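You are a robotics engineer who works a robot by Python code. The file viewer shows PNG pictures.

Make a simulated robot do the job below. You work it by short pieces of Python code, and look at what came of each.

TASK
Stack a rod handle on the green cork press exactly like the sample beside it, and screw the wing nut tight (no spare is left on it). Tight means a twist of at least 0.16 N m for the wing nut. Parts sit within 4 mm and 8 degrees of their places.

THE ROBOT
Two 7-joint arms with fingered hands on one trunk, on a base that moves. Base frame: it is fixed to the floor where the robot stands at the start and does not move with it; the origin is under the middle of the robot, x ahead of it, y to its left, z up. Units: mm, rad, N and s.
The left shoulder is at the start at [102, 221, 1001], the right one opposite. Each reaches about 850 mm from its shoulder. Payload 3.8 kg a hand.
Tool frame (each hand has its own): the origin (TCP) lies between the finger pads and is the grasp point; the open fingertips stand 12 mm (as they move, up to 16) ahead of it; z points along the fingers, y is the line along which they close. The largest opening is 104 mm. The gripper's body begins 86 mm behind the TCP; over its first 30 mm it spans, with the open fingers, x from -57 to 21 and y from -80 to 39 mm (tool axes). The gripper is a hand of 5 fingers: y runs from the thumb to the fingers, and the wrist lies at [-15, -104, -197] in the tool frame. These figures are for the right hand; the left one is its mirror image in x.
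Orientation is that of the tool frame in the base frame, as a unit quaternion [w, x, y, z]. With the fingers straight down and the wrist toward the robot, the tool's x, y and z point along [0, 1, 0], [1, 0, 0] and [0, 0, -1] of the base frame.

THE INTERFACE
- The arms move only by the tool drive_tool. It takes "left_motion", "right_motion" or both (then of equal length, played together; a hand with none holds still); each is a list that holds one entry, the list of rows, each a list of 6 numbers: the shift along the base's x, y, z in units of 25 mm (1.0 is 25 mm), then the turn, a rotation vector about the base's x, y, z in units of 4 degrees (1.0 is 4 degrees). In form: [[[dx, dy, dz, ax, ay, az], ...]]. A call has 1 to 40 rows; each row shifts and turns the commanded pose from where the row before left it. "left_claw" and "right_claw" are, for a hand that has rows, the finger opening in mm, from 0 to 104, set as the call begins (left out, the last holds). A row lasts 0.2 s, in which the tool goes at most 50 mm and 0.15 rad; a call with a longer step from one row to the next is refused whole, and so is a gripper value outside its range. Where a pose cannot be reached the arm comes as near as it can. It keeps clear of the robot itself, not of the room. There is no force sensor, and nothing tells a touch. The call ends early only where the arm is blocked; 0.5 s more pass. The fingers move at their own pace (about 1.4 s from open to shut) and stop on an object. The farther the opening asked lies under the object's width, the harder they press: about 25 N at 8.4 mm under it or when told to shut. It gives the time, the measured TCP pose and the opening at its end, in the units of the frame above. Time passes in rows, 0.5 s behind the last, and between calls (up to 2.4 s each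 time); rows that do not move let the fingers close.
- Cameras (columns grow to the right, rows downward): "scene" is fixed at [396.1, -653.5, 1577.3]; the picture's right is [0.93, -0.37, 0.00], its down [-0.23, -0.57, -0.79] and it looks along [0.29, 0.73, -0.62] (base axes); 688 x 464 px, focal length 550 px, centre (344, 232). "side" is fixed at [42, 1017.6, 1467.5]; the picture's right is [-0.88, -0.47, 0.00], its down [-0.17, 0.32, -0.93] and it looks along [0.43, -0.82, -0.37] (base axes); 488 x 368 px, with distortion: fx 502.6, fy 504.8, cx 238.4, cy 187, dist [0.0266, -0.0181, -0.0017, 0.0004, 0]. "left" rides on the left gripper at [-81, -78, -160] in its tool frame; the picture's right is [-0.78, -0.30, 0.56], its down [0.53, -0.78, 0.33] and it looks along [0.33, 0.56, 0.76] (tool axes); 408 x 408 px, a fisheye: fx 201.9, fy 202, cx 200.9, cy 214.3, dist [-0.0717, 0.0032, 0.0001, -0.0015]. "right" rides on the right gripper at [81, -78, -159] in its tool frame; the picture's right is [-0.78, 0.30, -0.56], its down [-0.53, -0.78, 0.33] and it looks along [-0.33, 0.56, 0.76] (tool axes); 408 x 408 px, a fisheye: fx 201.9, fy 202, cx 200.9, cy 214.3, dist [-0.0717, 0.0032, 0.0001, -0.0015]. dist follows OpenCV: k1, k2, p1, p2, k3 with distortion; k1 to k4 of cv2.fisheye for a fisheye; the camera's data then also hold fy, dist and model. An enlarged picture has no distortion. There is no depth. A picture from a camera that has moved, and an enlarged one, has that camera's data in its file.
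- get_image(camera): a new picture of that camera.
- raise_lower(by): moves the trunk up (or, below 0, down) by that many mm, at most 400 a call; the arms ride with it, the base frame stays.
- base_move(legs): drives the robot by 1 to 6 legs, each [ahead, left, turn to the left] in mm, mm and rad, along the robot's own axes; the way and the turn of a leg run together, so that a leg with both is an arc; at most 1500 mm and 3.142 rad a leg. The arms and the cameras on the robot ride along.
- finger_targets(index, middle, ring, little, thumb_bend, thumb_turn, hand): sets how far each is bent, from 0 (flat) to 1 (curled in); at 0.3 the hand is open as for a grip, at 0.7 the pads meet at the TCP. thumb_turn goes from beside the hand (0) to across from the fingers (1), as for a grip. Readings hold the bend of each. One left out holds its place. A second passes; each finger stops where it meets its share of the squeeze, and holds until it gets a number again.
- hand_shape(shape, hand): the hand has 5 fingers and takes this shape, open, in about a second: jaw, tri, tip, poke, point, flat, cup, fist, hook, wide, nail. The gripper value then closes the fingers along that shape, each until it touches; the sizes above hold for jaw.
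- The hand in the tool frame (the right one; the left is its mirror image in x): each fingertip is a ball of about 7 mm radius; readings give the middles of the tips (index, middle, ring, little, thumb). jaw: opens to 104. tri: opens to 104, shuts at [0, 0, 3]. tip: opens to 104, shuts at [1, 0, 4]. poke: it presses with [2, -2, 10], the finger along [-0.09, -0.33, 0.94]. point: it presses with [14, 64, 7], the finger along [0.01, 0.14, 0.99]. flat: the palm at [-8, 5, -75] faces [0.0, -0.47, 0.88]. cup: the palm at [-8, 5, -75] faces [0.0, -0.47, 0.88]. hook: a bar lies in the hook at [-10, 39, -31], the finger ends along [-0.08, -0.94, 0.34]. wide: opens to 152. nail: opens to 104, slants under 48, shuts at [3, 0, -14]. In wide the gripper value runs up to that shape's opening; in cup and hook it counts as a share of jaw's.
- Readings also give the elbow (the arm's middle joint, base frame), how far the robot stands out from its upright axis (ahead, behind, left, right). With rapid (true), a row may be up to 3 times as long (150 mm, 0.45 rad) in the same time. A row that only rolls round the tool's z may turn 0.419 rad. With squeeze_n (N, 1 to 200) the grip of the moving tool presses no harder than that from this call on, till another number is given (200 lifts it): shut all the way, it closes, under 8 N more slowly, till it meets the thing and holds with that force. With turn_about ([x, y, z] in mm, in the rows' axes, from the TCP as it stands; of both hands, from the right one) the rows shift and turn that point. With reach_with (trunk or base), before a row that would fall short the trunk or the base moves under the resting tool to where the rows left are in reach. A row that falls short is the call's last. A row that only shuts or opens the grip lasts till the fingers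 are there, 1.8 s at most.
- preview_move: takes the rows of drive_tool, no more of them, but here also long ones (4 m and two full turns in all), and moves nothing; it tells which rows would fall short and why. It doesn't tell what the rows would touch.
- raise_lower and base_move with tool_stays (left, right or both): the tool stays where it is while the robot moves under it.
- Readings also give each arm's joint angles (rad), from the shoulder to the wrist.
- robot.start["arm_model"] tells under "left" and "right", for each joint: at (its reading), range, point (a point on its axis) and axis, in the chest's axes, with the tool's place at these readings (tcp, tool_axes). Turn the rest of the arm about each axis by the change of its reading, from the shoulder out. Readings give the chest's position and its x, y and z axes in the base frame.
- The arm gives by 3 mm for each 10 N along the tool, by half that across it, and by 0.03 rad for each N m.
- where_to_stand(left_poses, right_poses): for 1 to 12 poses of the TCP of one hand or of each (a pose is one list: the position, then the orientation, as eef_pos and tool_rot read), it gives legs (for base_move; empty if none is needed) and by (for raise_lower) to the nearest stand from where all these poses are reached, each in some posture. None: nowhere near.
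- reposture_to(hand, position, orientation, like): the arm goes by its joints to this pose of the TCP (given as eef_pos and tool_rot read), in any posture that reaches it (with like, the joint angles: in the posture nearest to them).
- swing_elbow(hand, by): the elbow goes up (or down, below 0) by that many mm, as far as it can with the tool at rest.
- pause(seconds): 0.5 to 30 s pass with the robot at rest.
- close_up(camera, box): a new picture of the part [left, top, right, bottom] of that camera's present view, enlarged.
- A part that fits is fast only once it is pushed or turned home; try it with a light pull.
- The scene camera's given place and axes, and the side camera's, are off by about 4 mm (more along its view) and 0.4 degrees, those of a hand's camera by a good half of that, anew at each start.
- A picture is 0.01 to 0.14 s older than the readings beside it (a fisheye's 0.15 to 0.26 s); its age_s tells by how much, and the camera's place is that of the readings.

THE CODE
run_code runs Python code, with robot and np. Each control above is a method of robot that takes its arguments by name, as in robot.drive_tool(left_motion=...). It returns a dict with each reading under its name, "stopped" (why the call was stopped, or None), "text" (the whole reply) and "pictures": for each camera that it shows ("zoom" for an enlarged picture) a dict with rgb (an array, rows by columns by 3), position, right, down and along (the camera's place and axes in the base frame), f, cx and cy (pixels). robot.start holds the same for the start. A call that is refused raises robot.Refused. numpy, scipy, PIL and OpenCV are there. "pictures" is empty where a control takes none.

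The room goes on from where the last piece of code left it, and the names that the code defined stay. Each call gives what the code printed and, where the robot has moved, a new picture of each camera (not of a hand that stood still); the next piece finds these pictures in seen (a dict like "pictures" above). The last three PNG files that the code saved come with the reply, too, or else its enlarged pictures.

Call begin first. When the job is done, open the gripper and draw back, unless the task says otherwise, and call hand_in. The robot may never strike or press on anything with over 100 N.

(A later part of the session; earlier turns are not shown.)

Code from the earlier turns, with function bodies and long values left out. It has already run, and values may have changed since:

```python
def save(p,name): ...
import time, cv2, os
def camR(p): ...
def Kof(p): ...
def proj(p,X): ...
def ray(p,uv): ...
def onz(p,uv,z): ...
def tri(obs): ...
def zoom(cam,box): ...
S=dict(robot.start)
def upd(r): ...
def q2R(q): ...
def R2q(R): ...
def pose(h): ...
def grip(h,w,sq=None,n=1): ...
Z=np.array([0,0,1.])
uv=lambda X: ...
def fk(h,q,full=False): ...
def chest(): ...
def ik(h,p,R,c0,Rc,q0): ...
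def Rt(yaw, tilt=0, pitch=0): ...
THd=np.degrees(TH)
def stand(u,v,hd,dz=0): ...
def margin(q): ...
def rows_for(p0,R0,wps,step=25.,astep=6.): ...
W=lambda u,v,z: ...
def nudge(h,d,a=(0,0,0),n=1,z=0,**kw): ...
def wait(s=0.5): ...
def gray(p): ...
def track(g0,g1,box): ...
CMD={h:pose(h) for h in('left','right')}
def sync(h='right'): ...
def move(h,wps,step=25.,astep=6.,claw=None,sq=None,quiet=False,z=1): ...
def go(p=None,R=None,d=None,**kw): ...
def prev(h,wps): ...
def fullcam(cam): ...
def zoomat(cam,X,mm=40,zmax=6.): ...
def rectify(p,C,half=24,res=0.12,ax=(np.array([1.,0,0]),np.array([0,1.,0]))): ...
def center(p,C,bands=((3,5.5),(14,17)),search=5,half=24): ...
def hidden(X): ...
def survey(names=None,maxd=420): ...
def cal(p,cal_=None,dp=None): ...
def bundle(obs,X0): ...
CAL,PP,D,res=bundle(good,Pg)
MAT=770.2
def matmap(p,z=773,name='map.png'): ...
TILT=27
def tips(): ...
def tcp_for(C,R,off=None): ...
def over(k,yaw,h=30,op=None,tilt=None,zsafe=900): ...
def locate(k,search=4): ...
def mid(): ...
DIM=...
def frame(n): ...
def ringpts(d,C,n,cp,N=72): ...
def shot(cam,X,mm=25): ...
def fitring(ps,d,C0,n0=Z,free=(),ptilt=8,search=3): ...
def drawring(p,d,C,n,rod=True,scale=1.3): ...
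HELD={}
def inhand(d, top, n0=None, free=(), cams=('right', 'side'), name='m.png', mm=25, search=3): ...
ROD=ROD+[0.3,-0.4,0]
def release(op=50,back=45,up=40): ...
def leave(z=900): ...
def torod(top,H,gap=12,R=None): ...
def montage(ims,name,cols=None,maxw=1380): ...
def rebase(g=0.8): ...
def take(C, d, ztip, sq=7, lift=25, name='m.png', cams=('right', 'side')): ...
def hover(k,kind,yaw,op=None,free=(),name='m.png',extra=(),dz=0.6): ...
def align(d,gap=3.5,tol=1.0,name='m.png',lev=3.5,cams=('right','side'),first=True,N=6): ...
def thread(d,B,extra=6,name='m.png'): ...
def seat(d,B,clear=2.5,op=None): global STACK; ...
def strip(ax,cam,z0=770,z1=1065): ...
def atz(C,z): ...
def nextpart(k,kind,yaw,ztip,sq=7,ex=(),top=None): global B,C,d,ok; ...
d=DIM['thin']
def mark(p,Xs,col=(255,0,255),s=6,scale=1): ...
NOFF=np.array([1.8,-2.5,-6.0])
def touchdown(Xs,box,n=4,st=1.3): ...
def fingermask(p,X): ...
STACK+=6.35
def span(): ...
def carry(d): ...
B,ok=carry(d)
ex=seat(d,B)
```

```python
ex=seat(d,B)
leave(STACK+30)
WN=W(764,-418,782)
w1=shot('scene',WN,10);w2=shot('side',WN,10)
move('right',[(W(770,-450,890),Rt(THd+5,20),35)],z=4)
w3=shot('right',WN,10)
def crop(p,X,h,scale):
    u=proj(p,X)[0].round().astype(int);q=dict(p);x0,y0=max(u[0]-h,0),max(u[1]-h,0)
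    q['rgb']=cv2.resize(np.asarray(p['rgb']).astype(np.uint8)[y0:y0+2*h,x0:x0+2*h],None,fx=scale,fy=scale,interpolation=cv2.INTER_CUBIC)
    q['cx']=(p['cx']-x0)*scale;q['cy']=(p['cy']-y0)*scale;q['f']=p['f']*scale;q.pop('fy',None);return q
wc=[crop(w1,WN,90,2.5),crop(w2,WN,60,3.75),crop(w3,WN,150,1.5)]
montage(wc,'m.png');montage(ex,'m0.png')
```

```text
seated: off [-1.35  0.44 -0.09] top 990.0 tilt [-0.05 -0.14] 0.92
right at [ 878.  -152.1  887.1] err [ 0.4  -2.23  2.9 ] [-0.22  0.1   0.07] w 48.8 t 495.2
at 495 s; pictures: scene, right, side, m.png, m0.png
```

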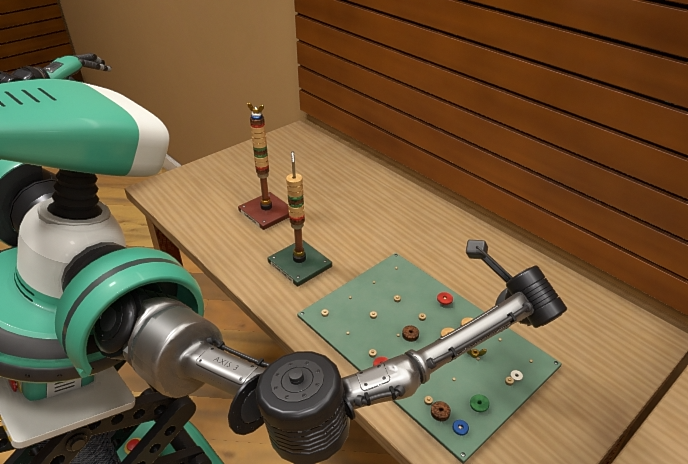

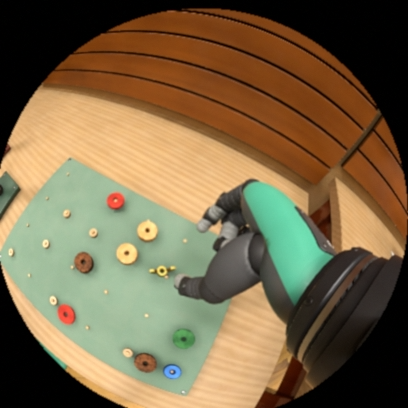

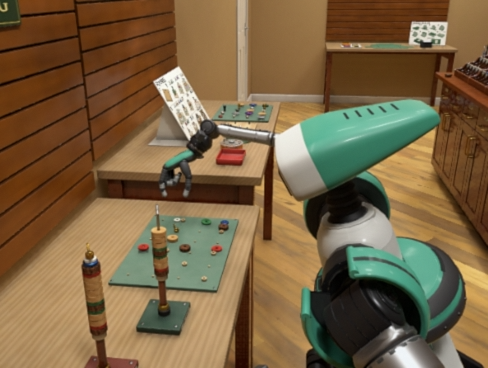

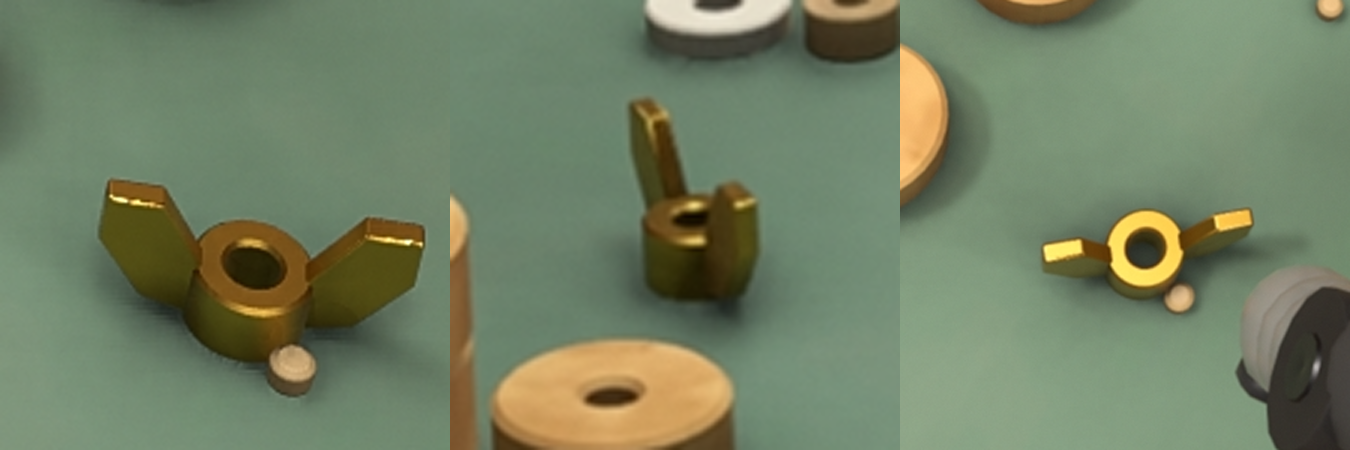

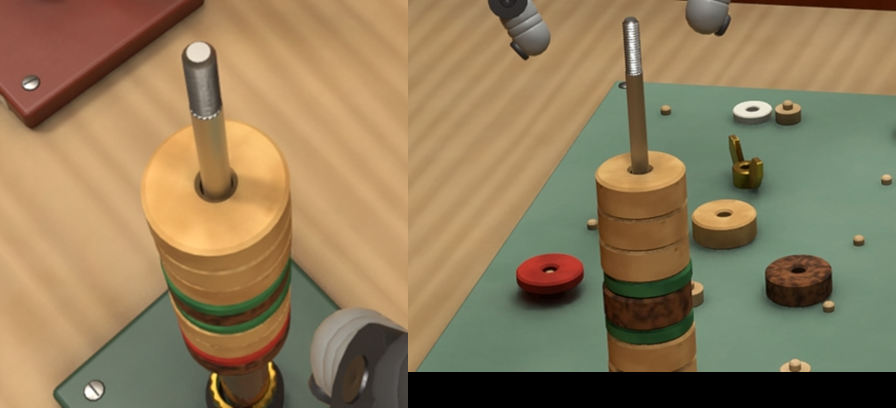

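```python
hub,e=tri([(wc[0],(254,264)),(wc[1],(692-450,217)),(wc[2],(1145-900,246))]);print(hub,uv(hub),e)
wa,e=tri([(wc[0],(110,189)),(wc[1],(737-450,196)),(wc[2],(1044-900,251))]);print(wa,wa-hub,e)
wb,e=tri([(wc[0],(423,234)),(wc[1],(641-450,102)),(wc[2],(1251-900,216))]);print(wb,wb-hub,e)
print('inner top',tri([(wc[0],(164,194)),(wc[2],(1081-900,245))]),tri([(wc[0],(368,228)),(wc[2],(1214-900,220))]))
print('span',np.linalg.norm(wb-wa),'dir',np.degrees(np.arctan2(*(wb-wa)[[1,0]]))-THd)
pin,e=tri([(wc[0],(293,357)),(wc[2],(1180-900,297))]);print(pin-hub,uv(pin),e)
Rk=Rt(THd+42,TILT);p=tcp_for(np.r_[PP['cork6'][:2],780],Rk)
print(prev('right',[(p+Z*120,Rk),(p,Rk)]))
```

```text
[ 862.32 -131.77  780.56] [ 762.76 -423.26  780.56] [0.15, 0.02, 0.15]
[ 846.81 -121.85  791.08] [-15.5    9.93  10.52] [0.59, 0.8, 0.35]
[ 877.64 -142.08  790.47] [ 15.32 -10.31   9.92] [0.39, 0.4, 0.11]
inner top (array([ 851.91, -125.34,  790.95]), [0.14, 0.14]) (array([ 872.7 , -137.95,  789.52]), [0.33, 0.33])
span 36.879104339284424 dir -53.62778848645301
[ -0.38 -10.81  -5.03] [ 758.64 -433.26  775.53] [0.08, 0.08]
every row is in reach
right
at 495 s; pictures: scene, side
```

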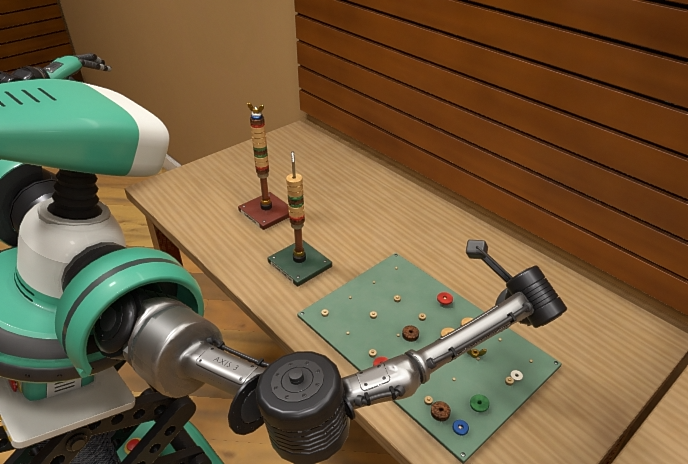

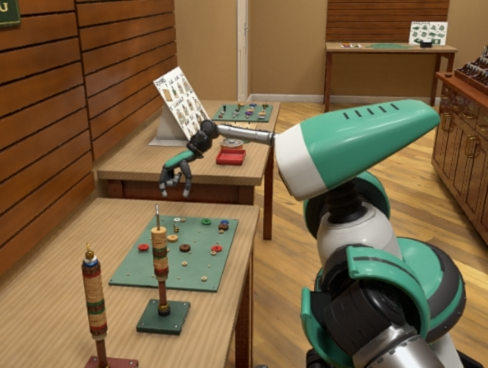

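```python
_leave=leave
leave=lambda z=0:None
nextpart('cork6','cork',35,9.2)
leave=_leave
```

```text
right at [841.8 -77.8 812.5] err [0.35 0.41 0.95] [-0.17 -0.12  0.21] w 46.1 t 498.0
cork6 off [ 0.91 -1.36 -0.64] top 12.2 {'R': np.float64(16.0), 'H': np.float64(12.95)} 1.27
use [ 0.82 -1.5   0.44]
tips z [np.float64(7.7), np.float64(8.4)] err [-0.33 -0.79  0.85]
w 24.5 [0.3, 20.2, 4.2] [0.2, -23.0, 2.4]
score 1.11 moved [ 1.38  0.88 -2.02] tilt(deg x,y) [-0.61  1.11] bottom-rod [ 196.63 -316.32 -253.32] {}
score 1.09 moved [-0.23 -0.6   2.23] tilt(deg x,y) [1.37 1.08] bottom-rod [-0.45  0.67 12.22] {}
score 1.08 moved [-0.97 -0.59 -1.6 ] tilt(deg x,y) [1.78 1.05] bottom-rod [-0.42  0.39  3.32] {}
score 1.19 moved [1.01 1.3  0.91] tilt(deg x,y) [-0.24  0.78] bottom-rod [  0.25   1.04 -17.57] {}
went 20.9 of 22.0
at 512 s; pictures: scene, right, side, m.png, m0.png
```

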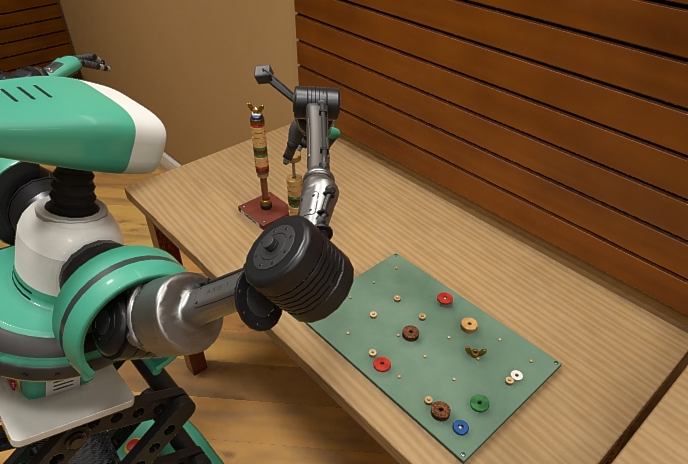

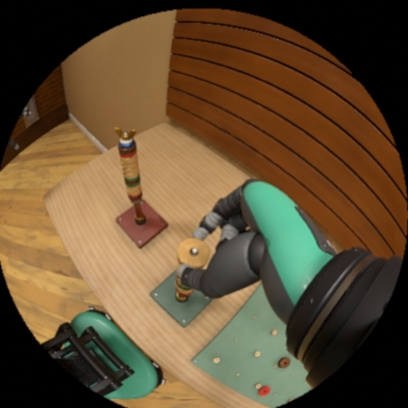

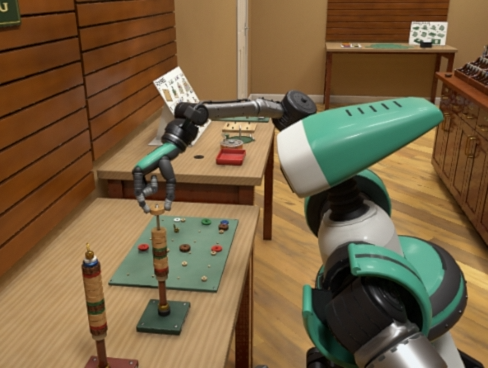

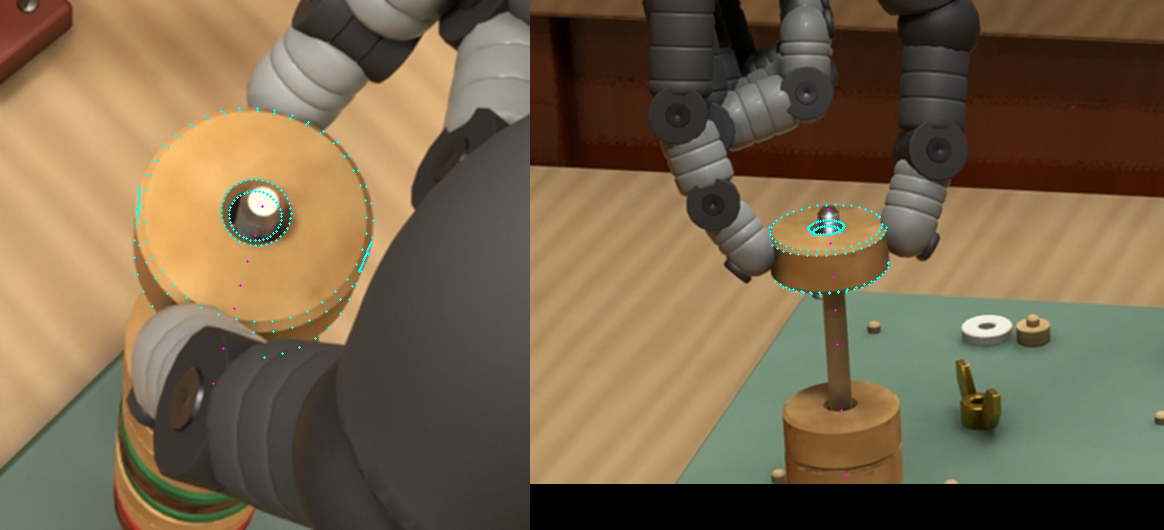

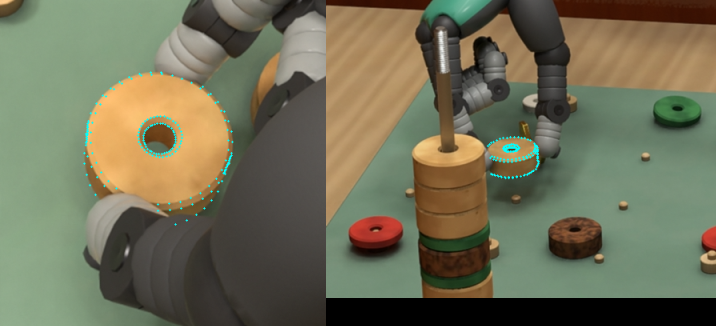

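```python
ex=seat(d,B)
nextpart('red1','thin',10,9.8,sq=6,ex=ex,top=12.7)
```

```text
seated: off [ 1.06 -0.87 -1.25] top 1001.5 tilt [-0.16 -0.04] 1.06
right at [882.9   9.3 813.3] err [-0.07 -1.14  0.15] [-0.34 -0.14 -0.03] w 44.4 t 520.9
red1 off [-0.33  0.44  1.76] top 14.2 {'R': np.float64(15.94), 'H': np.float64(6.17)} 1.24
use [0.11 0.73 0.9 ]
tips z [np.float64(9.5), np.float64(10.1)] err [ 0.24  0.5  -0.05]
w 23.7 [0.4, 19.2, 4.3] [0.4, -22.3, 3.1]
score 1.18 moved [ 1.07 -0.65  1.84] tilt(deg x,y) [-0.21  0.01] bottom-rod [ 235.85 -227.85 -244.31] {}
score 1.25 moved [-1.38 -0.19  0.  ] tilt(deg x,y) [0.59 0.99] bottom-rod [-1.92  1.5  11.39] {}
score 1.27 moved [0.13 0.37 0.46] tilt(deg x,y) [0.44 1.  ] bottom-rod [ 0.24 -0.43  3.15] {}
score 1.22 moved [ 0.14  0.83 -0.25] tilt(deg x,y) [1.25 0.92] bottom-rod [ -0.91  -0.09 -11.89] {}
went 15.0 of 15.5
at 535 s; pictures: scene, right, side, m.png, m0.png
```

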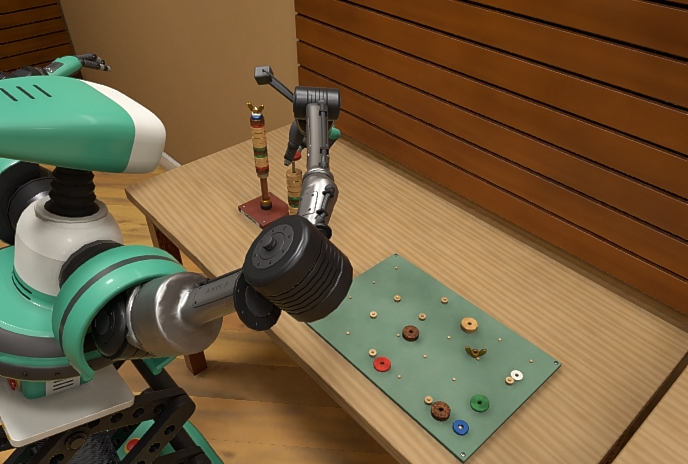

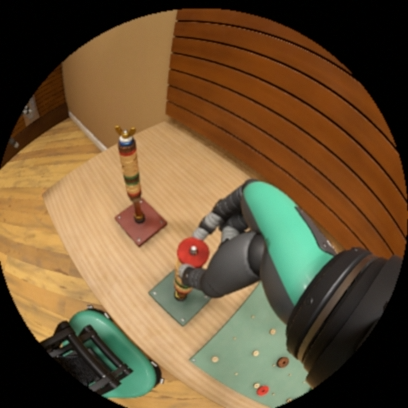

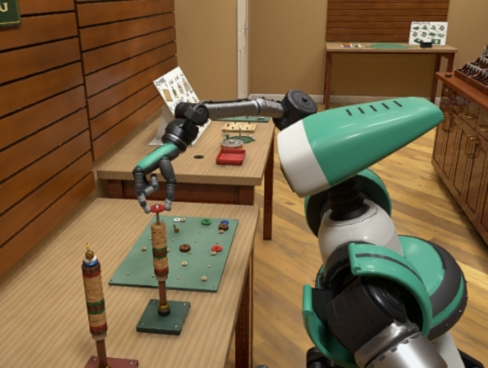

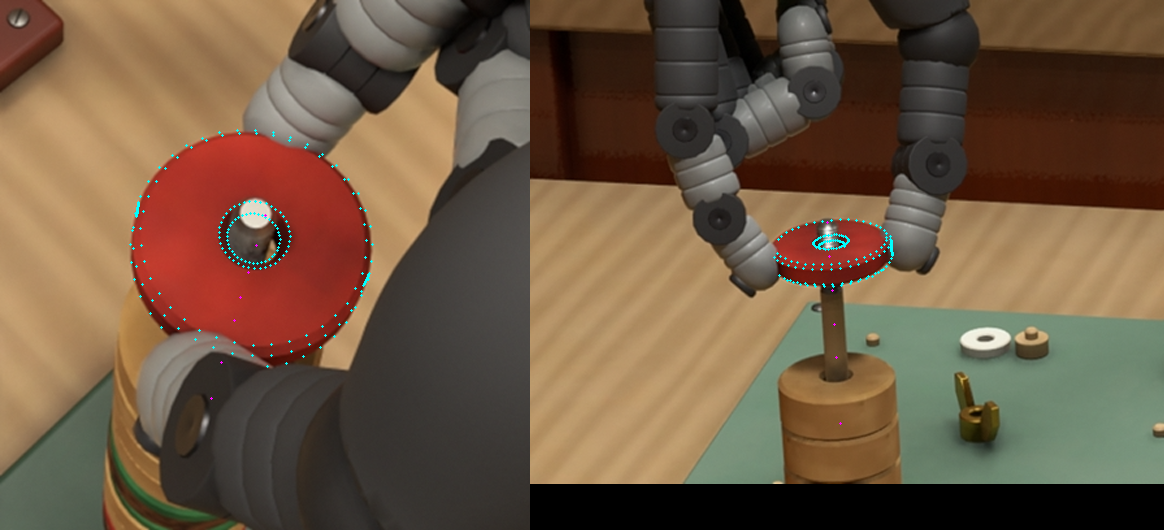

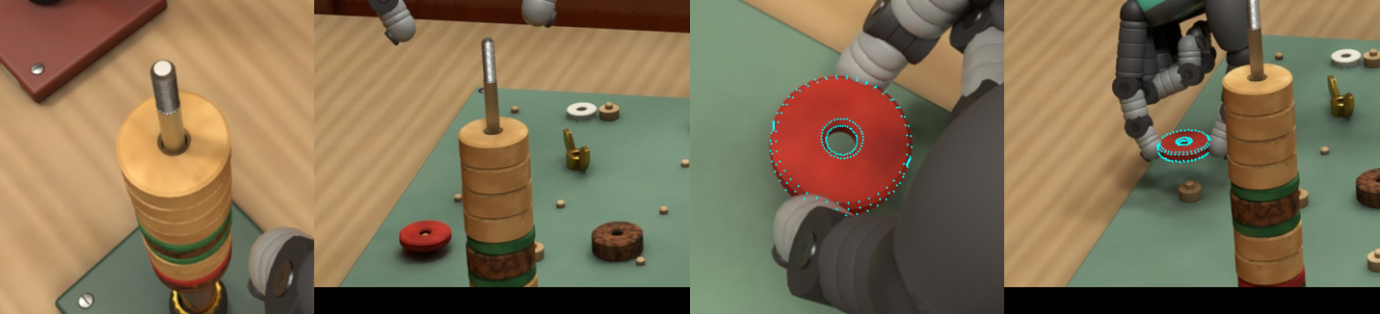

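```python
ex=seat(d,B,clear=4)
nextpart('burl3','cork',3,9.2,ex=ex)
```

```text
seated: off [ 1.2  -0.34 -1.06] top 1008.0 tilt [-0.43 -0.06] 1.17
right at [ 747.5 -216.7  813.9] err [-1.26 -0.38 -0.45] [-0.23  0.01  0.02] w 46.0 t 544.8
burl3 off [0.21 0.25 0.67] top 13.3 {'R': np.float64(15.92), 'H': np.float64(13.03)} 1.23
use [0.39 0.34 0.71]
tips z [np.float64(9.2), np.float64(10.1)] err [ 0.33  1.76 -0.05]
w 26.6 [0.5, 20.2, 3.5] [0.1, -22.6, 3.0]
score 1.21 moved [-0.82 -1.83  0.55] tilt(deg x,y) [-0.18 -0.17] bottom-rod [  96.79 -453.6  -252.45] {}
score 1.25 moved [ 0.28 -0.09  0.22] tilt(deg x,y) [0.11 0.13] bottom-rod [ 1.16 -0.15 10.57] {}
score 1.30 moved [0.43 1.54 0.51] tilt(deg x,y) [-0.53 -0.08] bottom-rod [0.43 0.44 4.19] {}
score 1.16 moved [-1.31 -2.27 -1.26] tilt(deg x,y) [1.49 0.41] bottom-rod [ -0.33  -0.54 -19.36] {}
went 23.6 of 22.9
at 560 s; pictures: scene, right, side, m.png, m0.png
```

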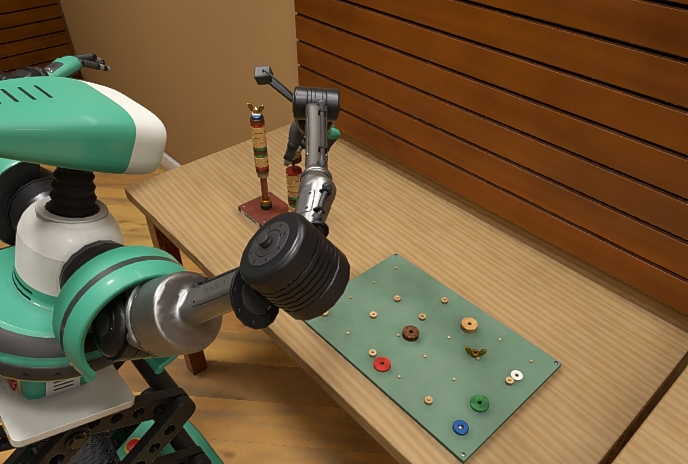

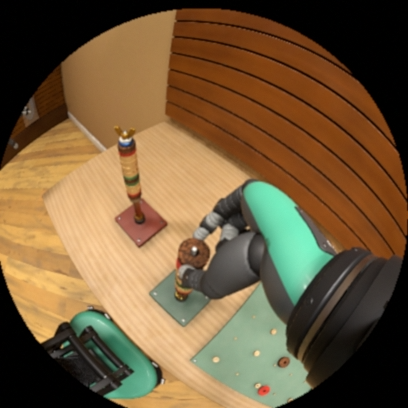

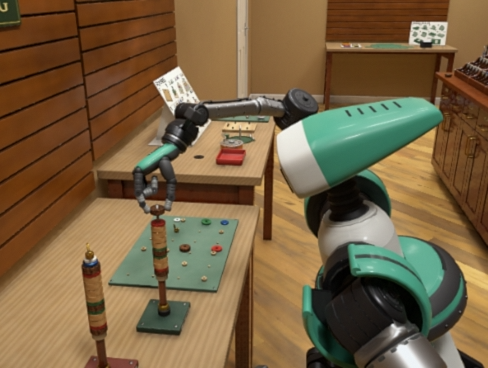

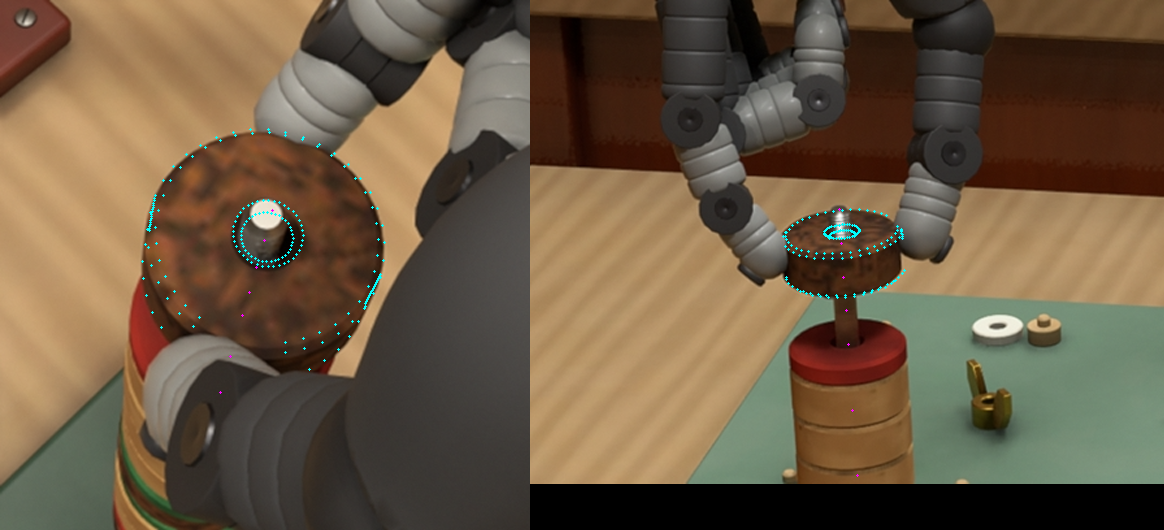

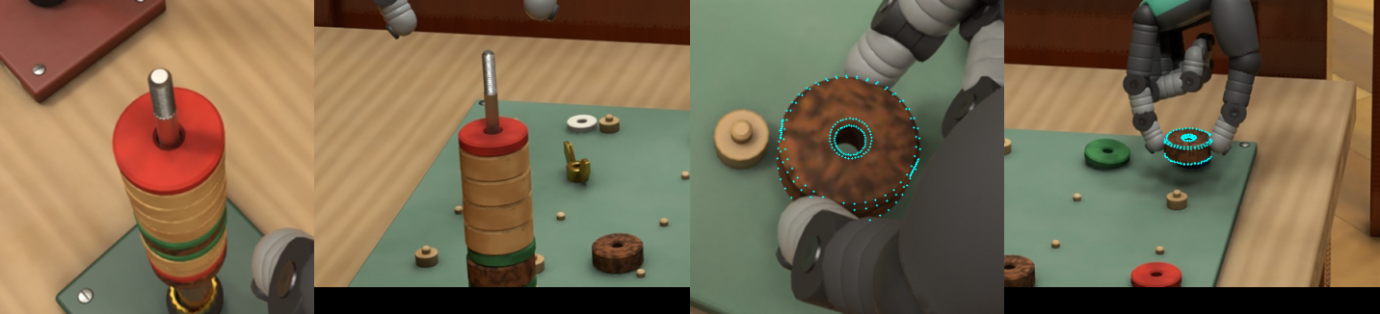

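```python
ex=seat(d,B);montage(ex,'m.png');print(STACK)
leave(STACK+30)
for k,yaws in(('blue',(-30,45)),('white',(-75,-65,65,75))):
    for y in yaws:
        Rn=Rt(THd+y,0);p=tcp_for(np.r_[PP[k][:2],MAT],Rn,NOFF)
        print(k,y,prev('right',[(np.r_[p[:2],920],Rn),(p,Rn)]))
```

```text
seated: off [ 0.91 -0.27 -1.08] top 1020.7 tilt [-0.11 -0.26] 1.21
1021.8000000000004
blue -30 every row is in reach
right 
blue 45 every row is in reach
right 
white -75 every row is in reach
right 
white -65 every row is in reach
right 
white 65 right hand would fall short: row 7, 8, 9, 10 (row 7: the arm is stretched; short by 38.0 mm and 0.07 rad; the last pose is in reach with the trunk moved by -50.0 mm; with reach_with the robot looks for a place from which the rows are in reach)
right 
white 75 right hand would fall short: row 7, 8, 9, 10 (row 7: the arm is stretched; short by 59.0 mm and 0.14 rad; the last pose is in reach with the trunk moved by -100.0 mm; with reach_with the robot looks for a place from which the rows are in reach)
right
at 566 s; pictures: scene, right, side, m.png
```

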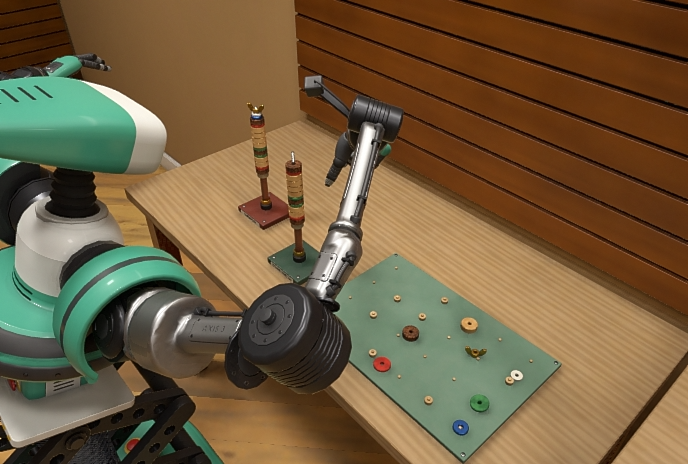

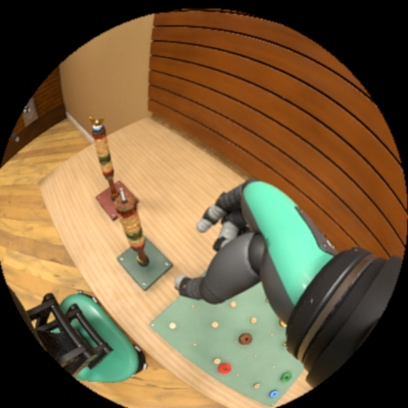

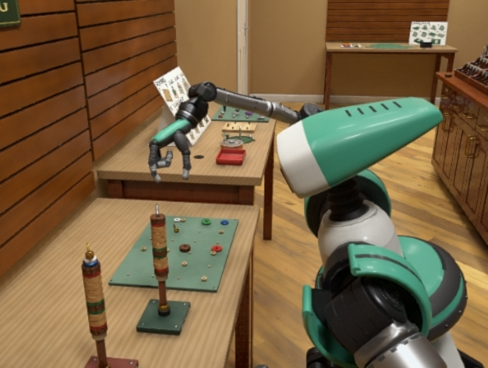

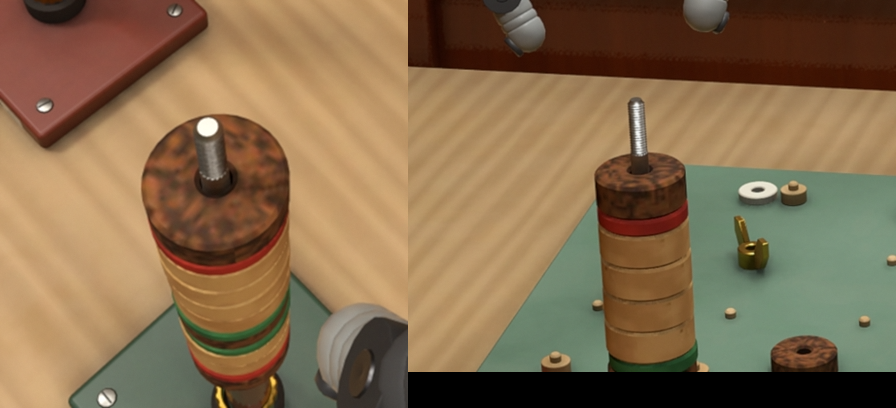

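```python
STACK=1021.2
Rn=Rt(THd+42,0);X=np.r_[PP['blue'][:2],MAT+8];p=tcp_for(np.r_[X[:2],MAT],Rn,NOFF)
move('right',[(W(680,-300,960),Rt(THd+30,10),35),(np.r_[p[:2],860],Rn,35)],claw=60,quiet=True)
upd(robot.hand_shape(shape='nail',hand='right'));grip('right',37,n=3)
move('right',[(p+Z*22,Rn,15)],z=3)
d=dict(DIM['blue'],H=8);ps=[shot('right',X,20),shot('side',X,20)]
C,n,dd,s=fitring(ps,d,X,Z,('R','H','c','c2'),ptilt=1,search=3);print(C-X,dd,s);C=atz(C,MAT+8);print(C-X)
montage([drawring(q,dd,C,n,False,1.2) for q in ps],'m.png')
```

```text
right at [ 760.7 -252.   783.9] err [1.15 0.18 2.3 ] [-0.19 -0.31 -0.01] w 36.7 t 573.7
[ 0.93 -1.21 -0.92] {'R': np.float64(12.972590354145426), 'H': np.float64(7.31368583043107), 'c': np.float64(1.2193096382415172), 'rh': 3.5, 'c2': np.float64(1.2539369760838597)} 1.2951441048914203
[ 0.35 -1.38  0.  ]
at 574 s; pictures: scene, right, side, m.png
```

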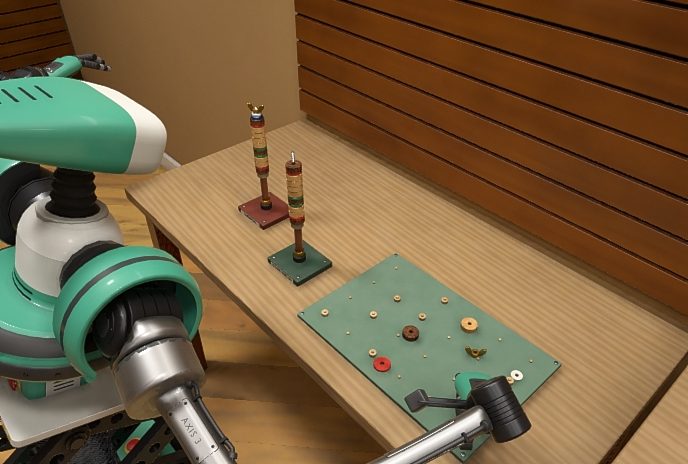

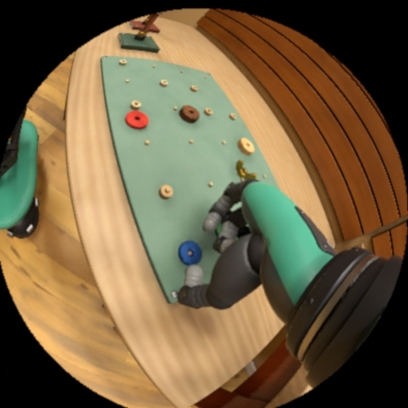

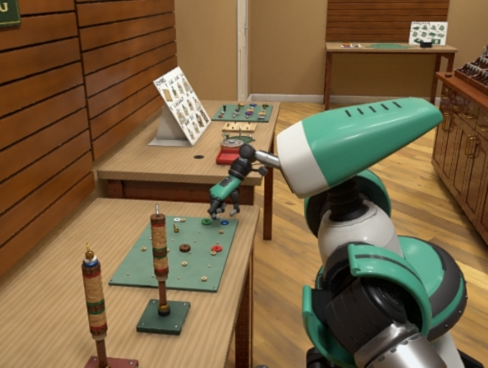

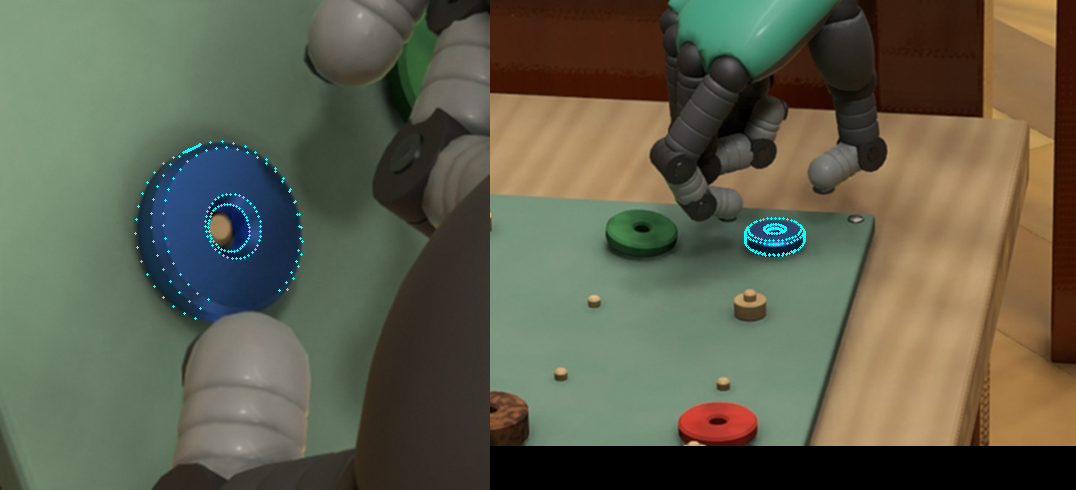

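```python
DIM['blue'].update(R=12.9,H=7.8,c=1.5,c2=1.4);d=DIM['blue']
def naildown(C,zread=764.4):
    rebase();R=CMD['right'][1];p=tcp_for(np.r_[C[:2],MAT],R,NOFF)
    move('right',[(p+Z*5,None,5)],z=2,quiet=True);rebase(0.6)
    move('right',[(p-Z*0.2,None,2)],z=2)
    print([round(t[2]-MAT,1) for t in tips()])
naildown(C)
t0_,R0_=pose('right');top=R0_.T@(C-t0_);pa=shot('right',C,25)
r=grip('right',0,sq=5,n=6);print(r['right_width'],r['right_fingertips'],r['t'])
montage([pa,shot('right',C,25),shot('side',C+Z*10,20)],'m.png')
```

```text
right at [ 763.  -253.7  763.9] err [-0.8  0.5  0.1] [-0.19 -0.31 -0.01] w 36.7 t 576.3
[np.float64(6.9), np.float64(8.8)]
20.3 [[2.2, 16.5, -14.3], [-8.7, -3.3, -56.8], [-24.7, -5.9, -64.1], [-35.2, -5.9, -69.8], [2.6, -19.2, -15.7]] 578.5
at 579 s; pictures: scene, right, side, m.png
```

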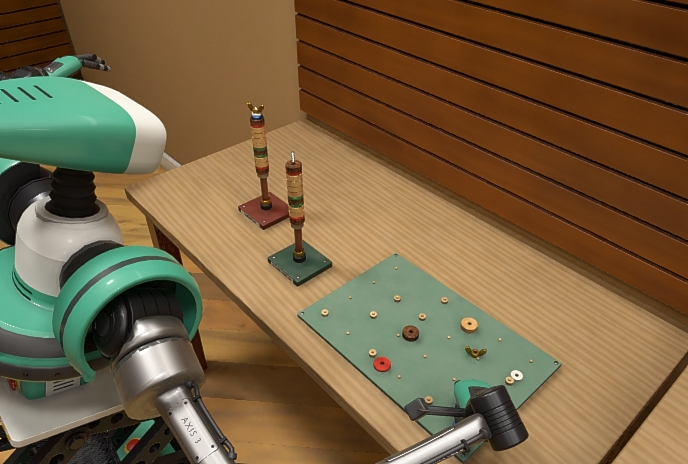

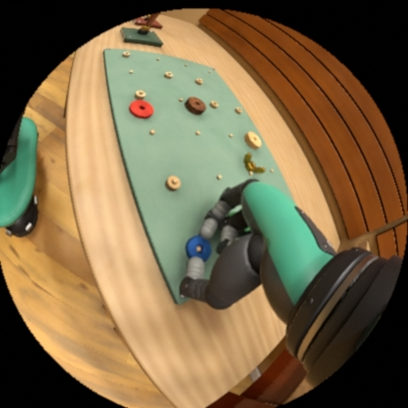

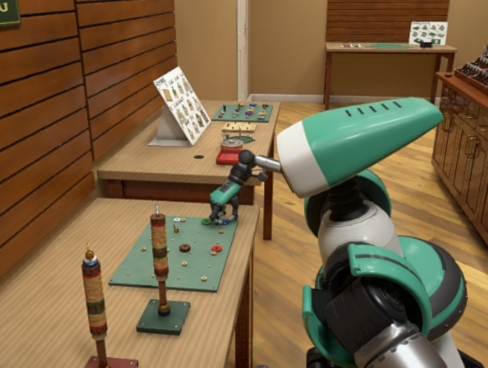

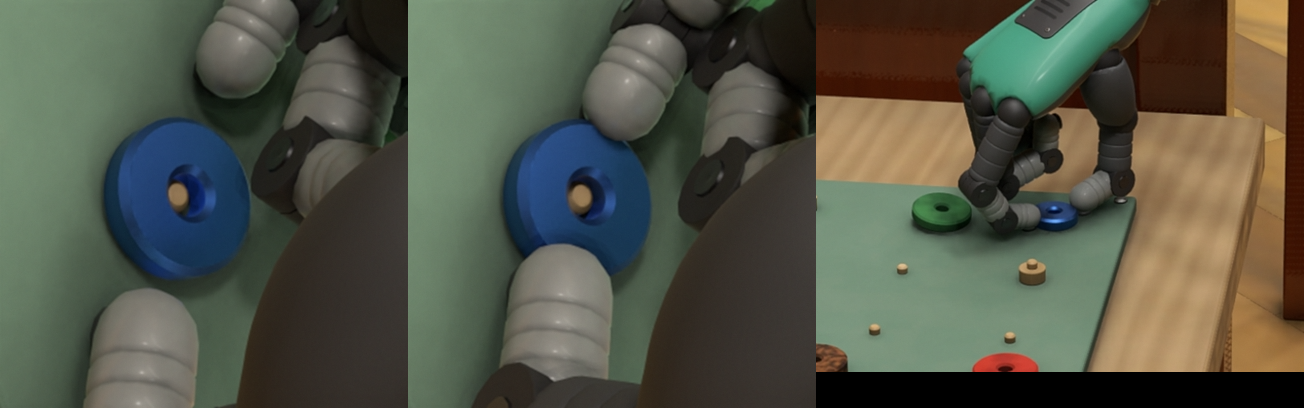

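```python
go(d=[0,0,20],step=7,z=4);print(S['right_fingertips']);wait(1.5)
inhand(d,top)
```

```text
right at [ 763.1 -252.6  784.8] err [-0.9 -0.6 -0.8] [-0.19 -0.31 -0.01] w 20.2 t 580.0
[[2.2, 16.5, -14.3], [-8.7, -3.3, -56.8], [-24.6, -4.7, -63.8], [-35.2, -5.9, -69.8], [2.6, -19.2, -15.7]]
score 1.16 moved [-1.62  0.19 -0.93] tilt(deg x,y) [0.4  0.29] bottom-rod [ 113.17 -489.93 -257.33] {}
at 582 s; pictures: scene, right, side, m.png
```

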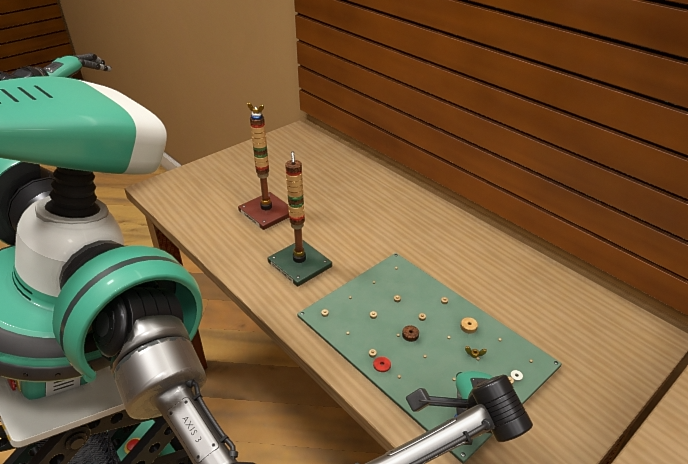

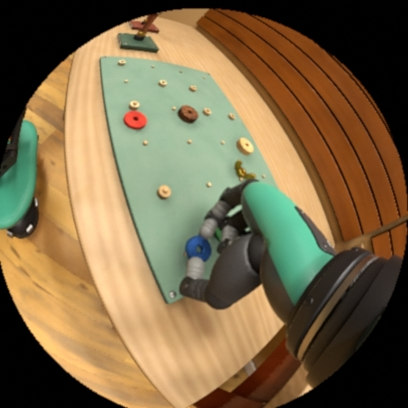

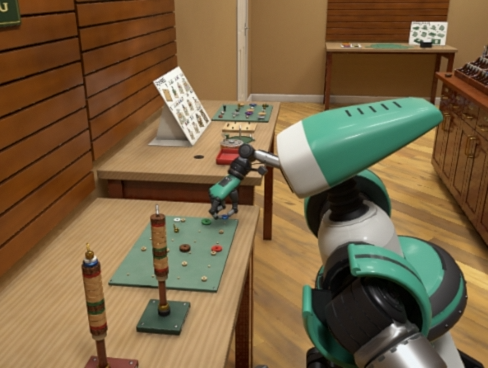

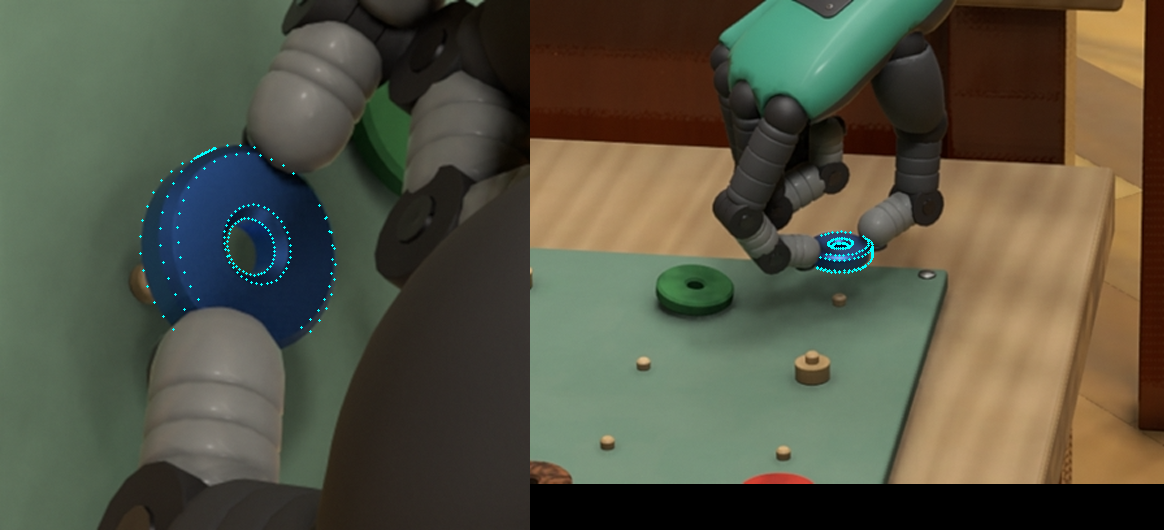

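```python
torod(HELD['top'],d['H'],R=Rt(THd+20,0))
B=align(d,lev=4,tol=0.8,N=8)
B,ok=thread(d,B,extra=6)
```

```text
score 1.33 moved [ 3.32 -2.45 -2.  ] tilt(deg x,y) [-4.07  1.11] bottom-rod [ 4.1  -1.76  9.99] {}
score 1.32 moved [-1.71  0.66  0.65] tilt(deg x,y) [-0.69  0.04] bottom-rod [1.12 0.86 4.39] {}
score 1.33 moved [0.33 0.64 0.04] tilt(deg x,y) [0.34 0.36] bottom-rod [-0.69  0.65  4.13] {}
score 1.28 moved [ 0.21 -1.16  0.22] tilt(deg x,y) [-2.38 -0.06] bottom-rod [ 1.27 -0.3   3.66] {}
score 1.31 moved [ 0.72  1.12 -0.45] tilt(deg x,y) [-1.34  0.29] bottom-rod [ 0.05 -0.33  4.11] {}
score 1.19 moved [-0.38 -1.86 -0.04] tilt(deg x,y) [ 0.82 -0.83] bottom-rod [  0.68  -0.84 -13.53] {}
went 17.6 of 17.9
at 594 s; pictures: scene, right, side, m.png
```

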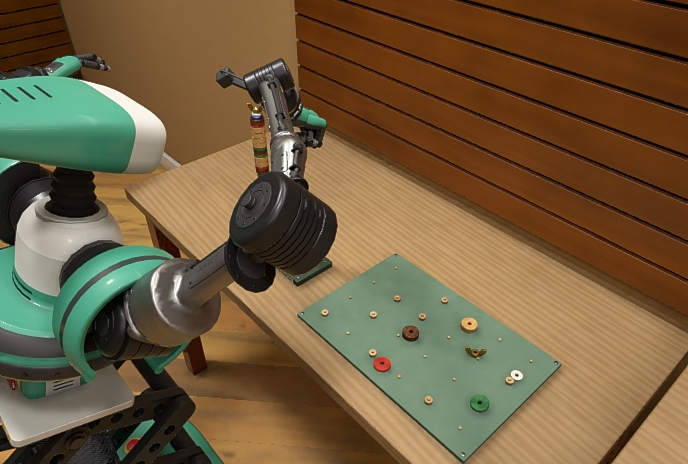

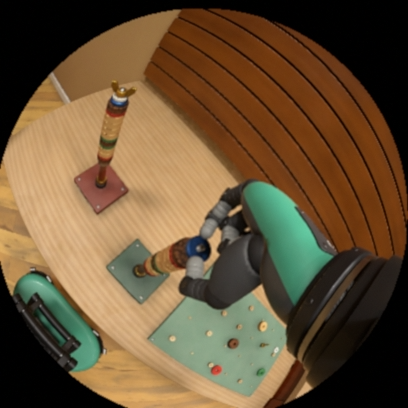

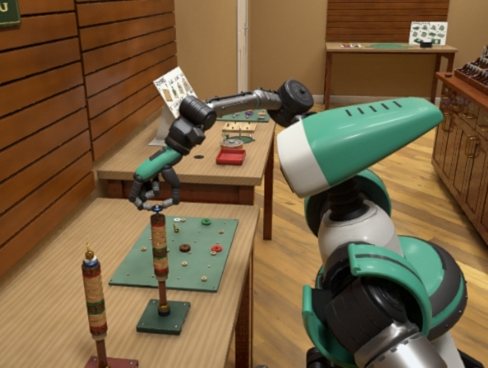

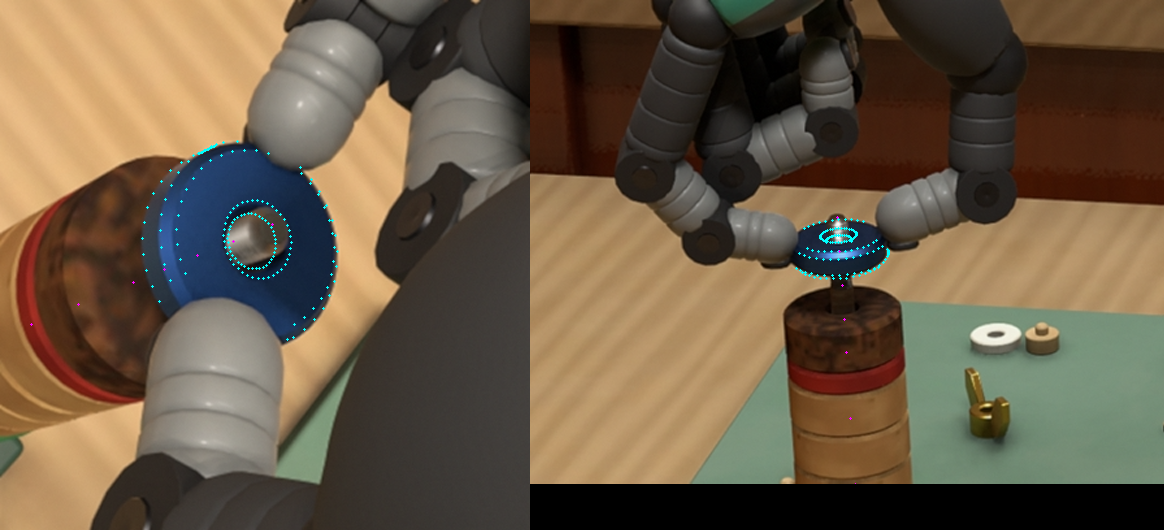

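```python
go(d=[0,0,-(B[2]-STACK-2.5)],step=3,z=1,quiet=True)
grip('right',40,n=4)
go(d=[0,0,50],step=10,quiet=True)
go(W(690,-110,1090),Rt(THd+20,0),quiet=True,z=3)
C0=np.r_[ROD[:2],STACK+7.8];ex=[shot('right',C0,25),shot('side',C0-Z*10,25)]
C,n,dd,s=fitring(ex,d,C0,Z,ptilt=2,search=1.5);print(C-C0,n,s);STACK+=7.8;print(STACK)
Rn=Rt(THd-73,0);X=np.r_[PP['white'][:2],MAT+4.5];p=tcp_for(np.r_[X[:2],MAT],Rn,NOFF)
wp=[(W(720,-300,980),Rt(THd,0),35),(np.r_[p[:2],870],Rn,30),(p+Z*32,Rn,15)]
print(prev('right',wp))
move('right',wp,claw=32,z=4)
d=dict(DIM['white'],H=4.5);ps=[shot('right',X,20),shot('side',X,20)]
C,n,dd,s=fitring(ps[:1],d,X,Z,(),ptilt=1,search=3);print(C-X,dd,s);C=atz(C,MAT+4.5);print(C-X)
montage(ex+[drawring(q,dd,C,n,False,1) for q in ps],'m.png',2)
```

```text
[-1.43  0.99 -0.46] [-0.01 -0.01  1.  ] 1.1942470485639516
1029.0
every row is in reach
right 
right at [ 907.8 -204.2  796.3] err [-2.86  0.7  -0.1 ] [-0.11 -0.04 -0.11] w 32.4 t 606.2
[2.39 4.04 4.92] {'R': 10.3, 'H': 4.5, 'c': 0.6, 'rh': 3.5, 'c2': 0.6} 0.6593167383787123
[1.96 1.19 0.  ]
at 606 s; pictures: scene, right, side, m.png
```

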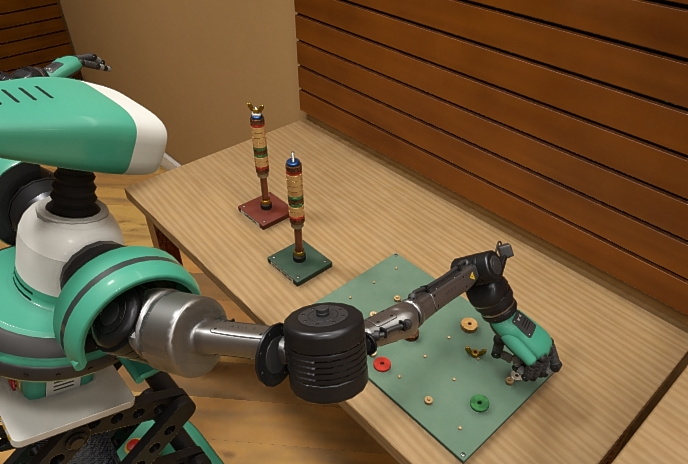

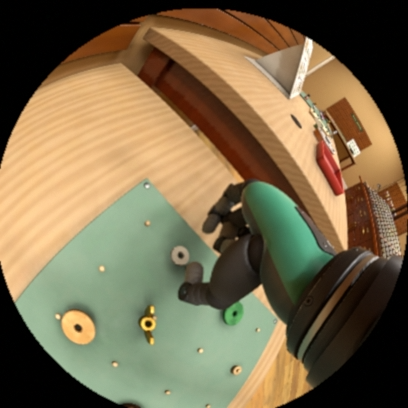

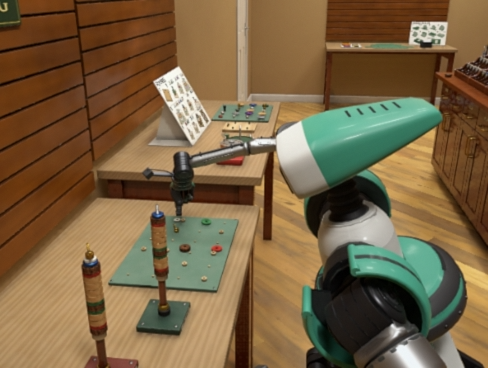

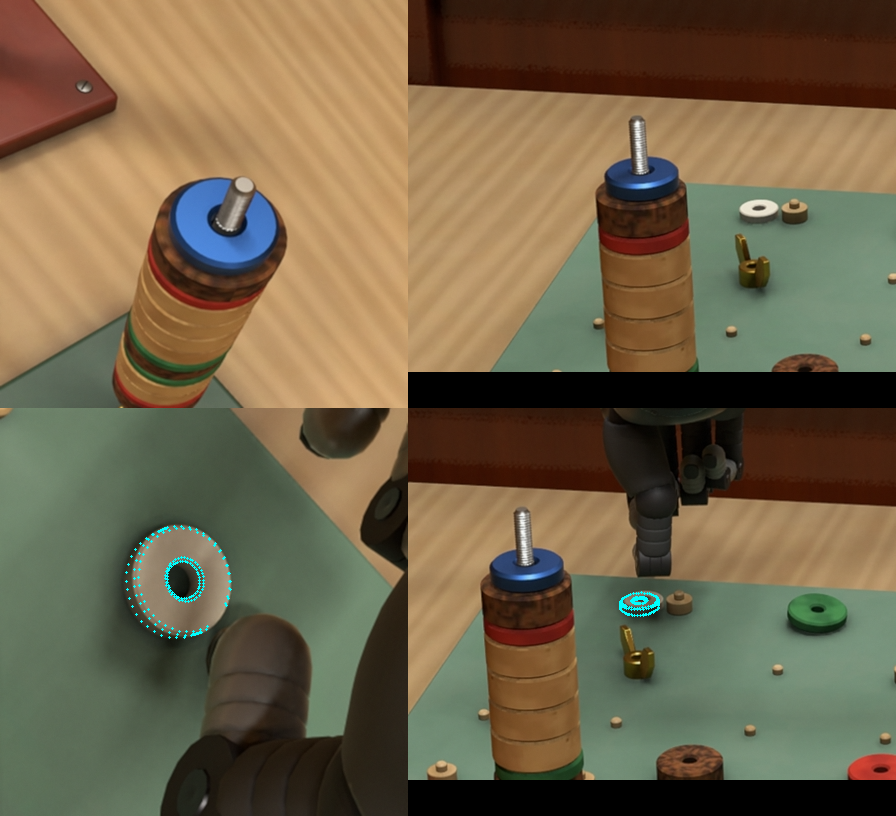

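```python
DIM['white'].update(R=10.6,H=4.0);d=DIM['white']
rebase();p=tcp_for(np.r_[C[:2],MAT],Rn,NOFF)
move('right',[(p+Z*9,None,6)],z=3)
X=np.r_[PP['white'][:2],MAT+4.0];ps=[shot('right',X,20),shot('side',X,20),shot('scene',X,20)]
C,n,dd,s=fitring(ps[:1],d,X,Z,(),ptilt=1,search=3);print(C-X,s);C=atz(C,MAT+4.0);print(C-X)
t,R=pose('right');print('in tool',R.T@(C-t))
montage([drawring(ps[0],dd,C,n,False,1),ps[1],crop(ps[2],X,200,1)],'m.png')
```

```text
right at [ 906.8 -202.2  772.5] err [ 0.1 -0.1  0.7] [-0.04  0.11 -0.22] w 32.4 t 607.7
[1.76 3.31 0.25] 0.5853251666351279
[1.74 3.14 0.  ]
in tool [ 2.85 -4.03 -1.7 ]
at 608 s; pictures: scene, right, side, m.png
```

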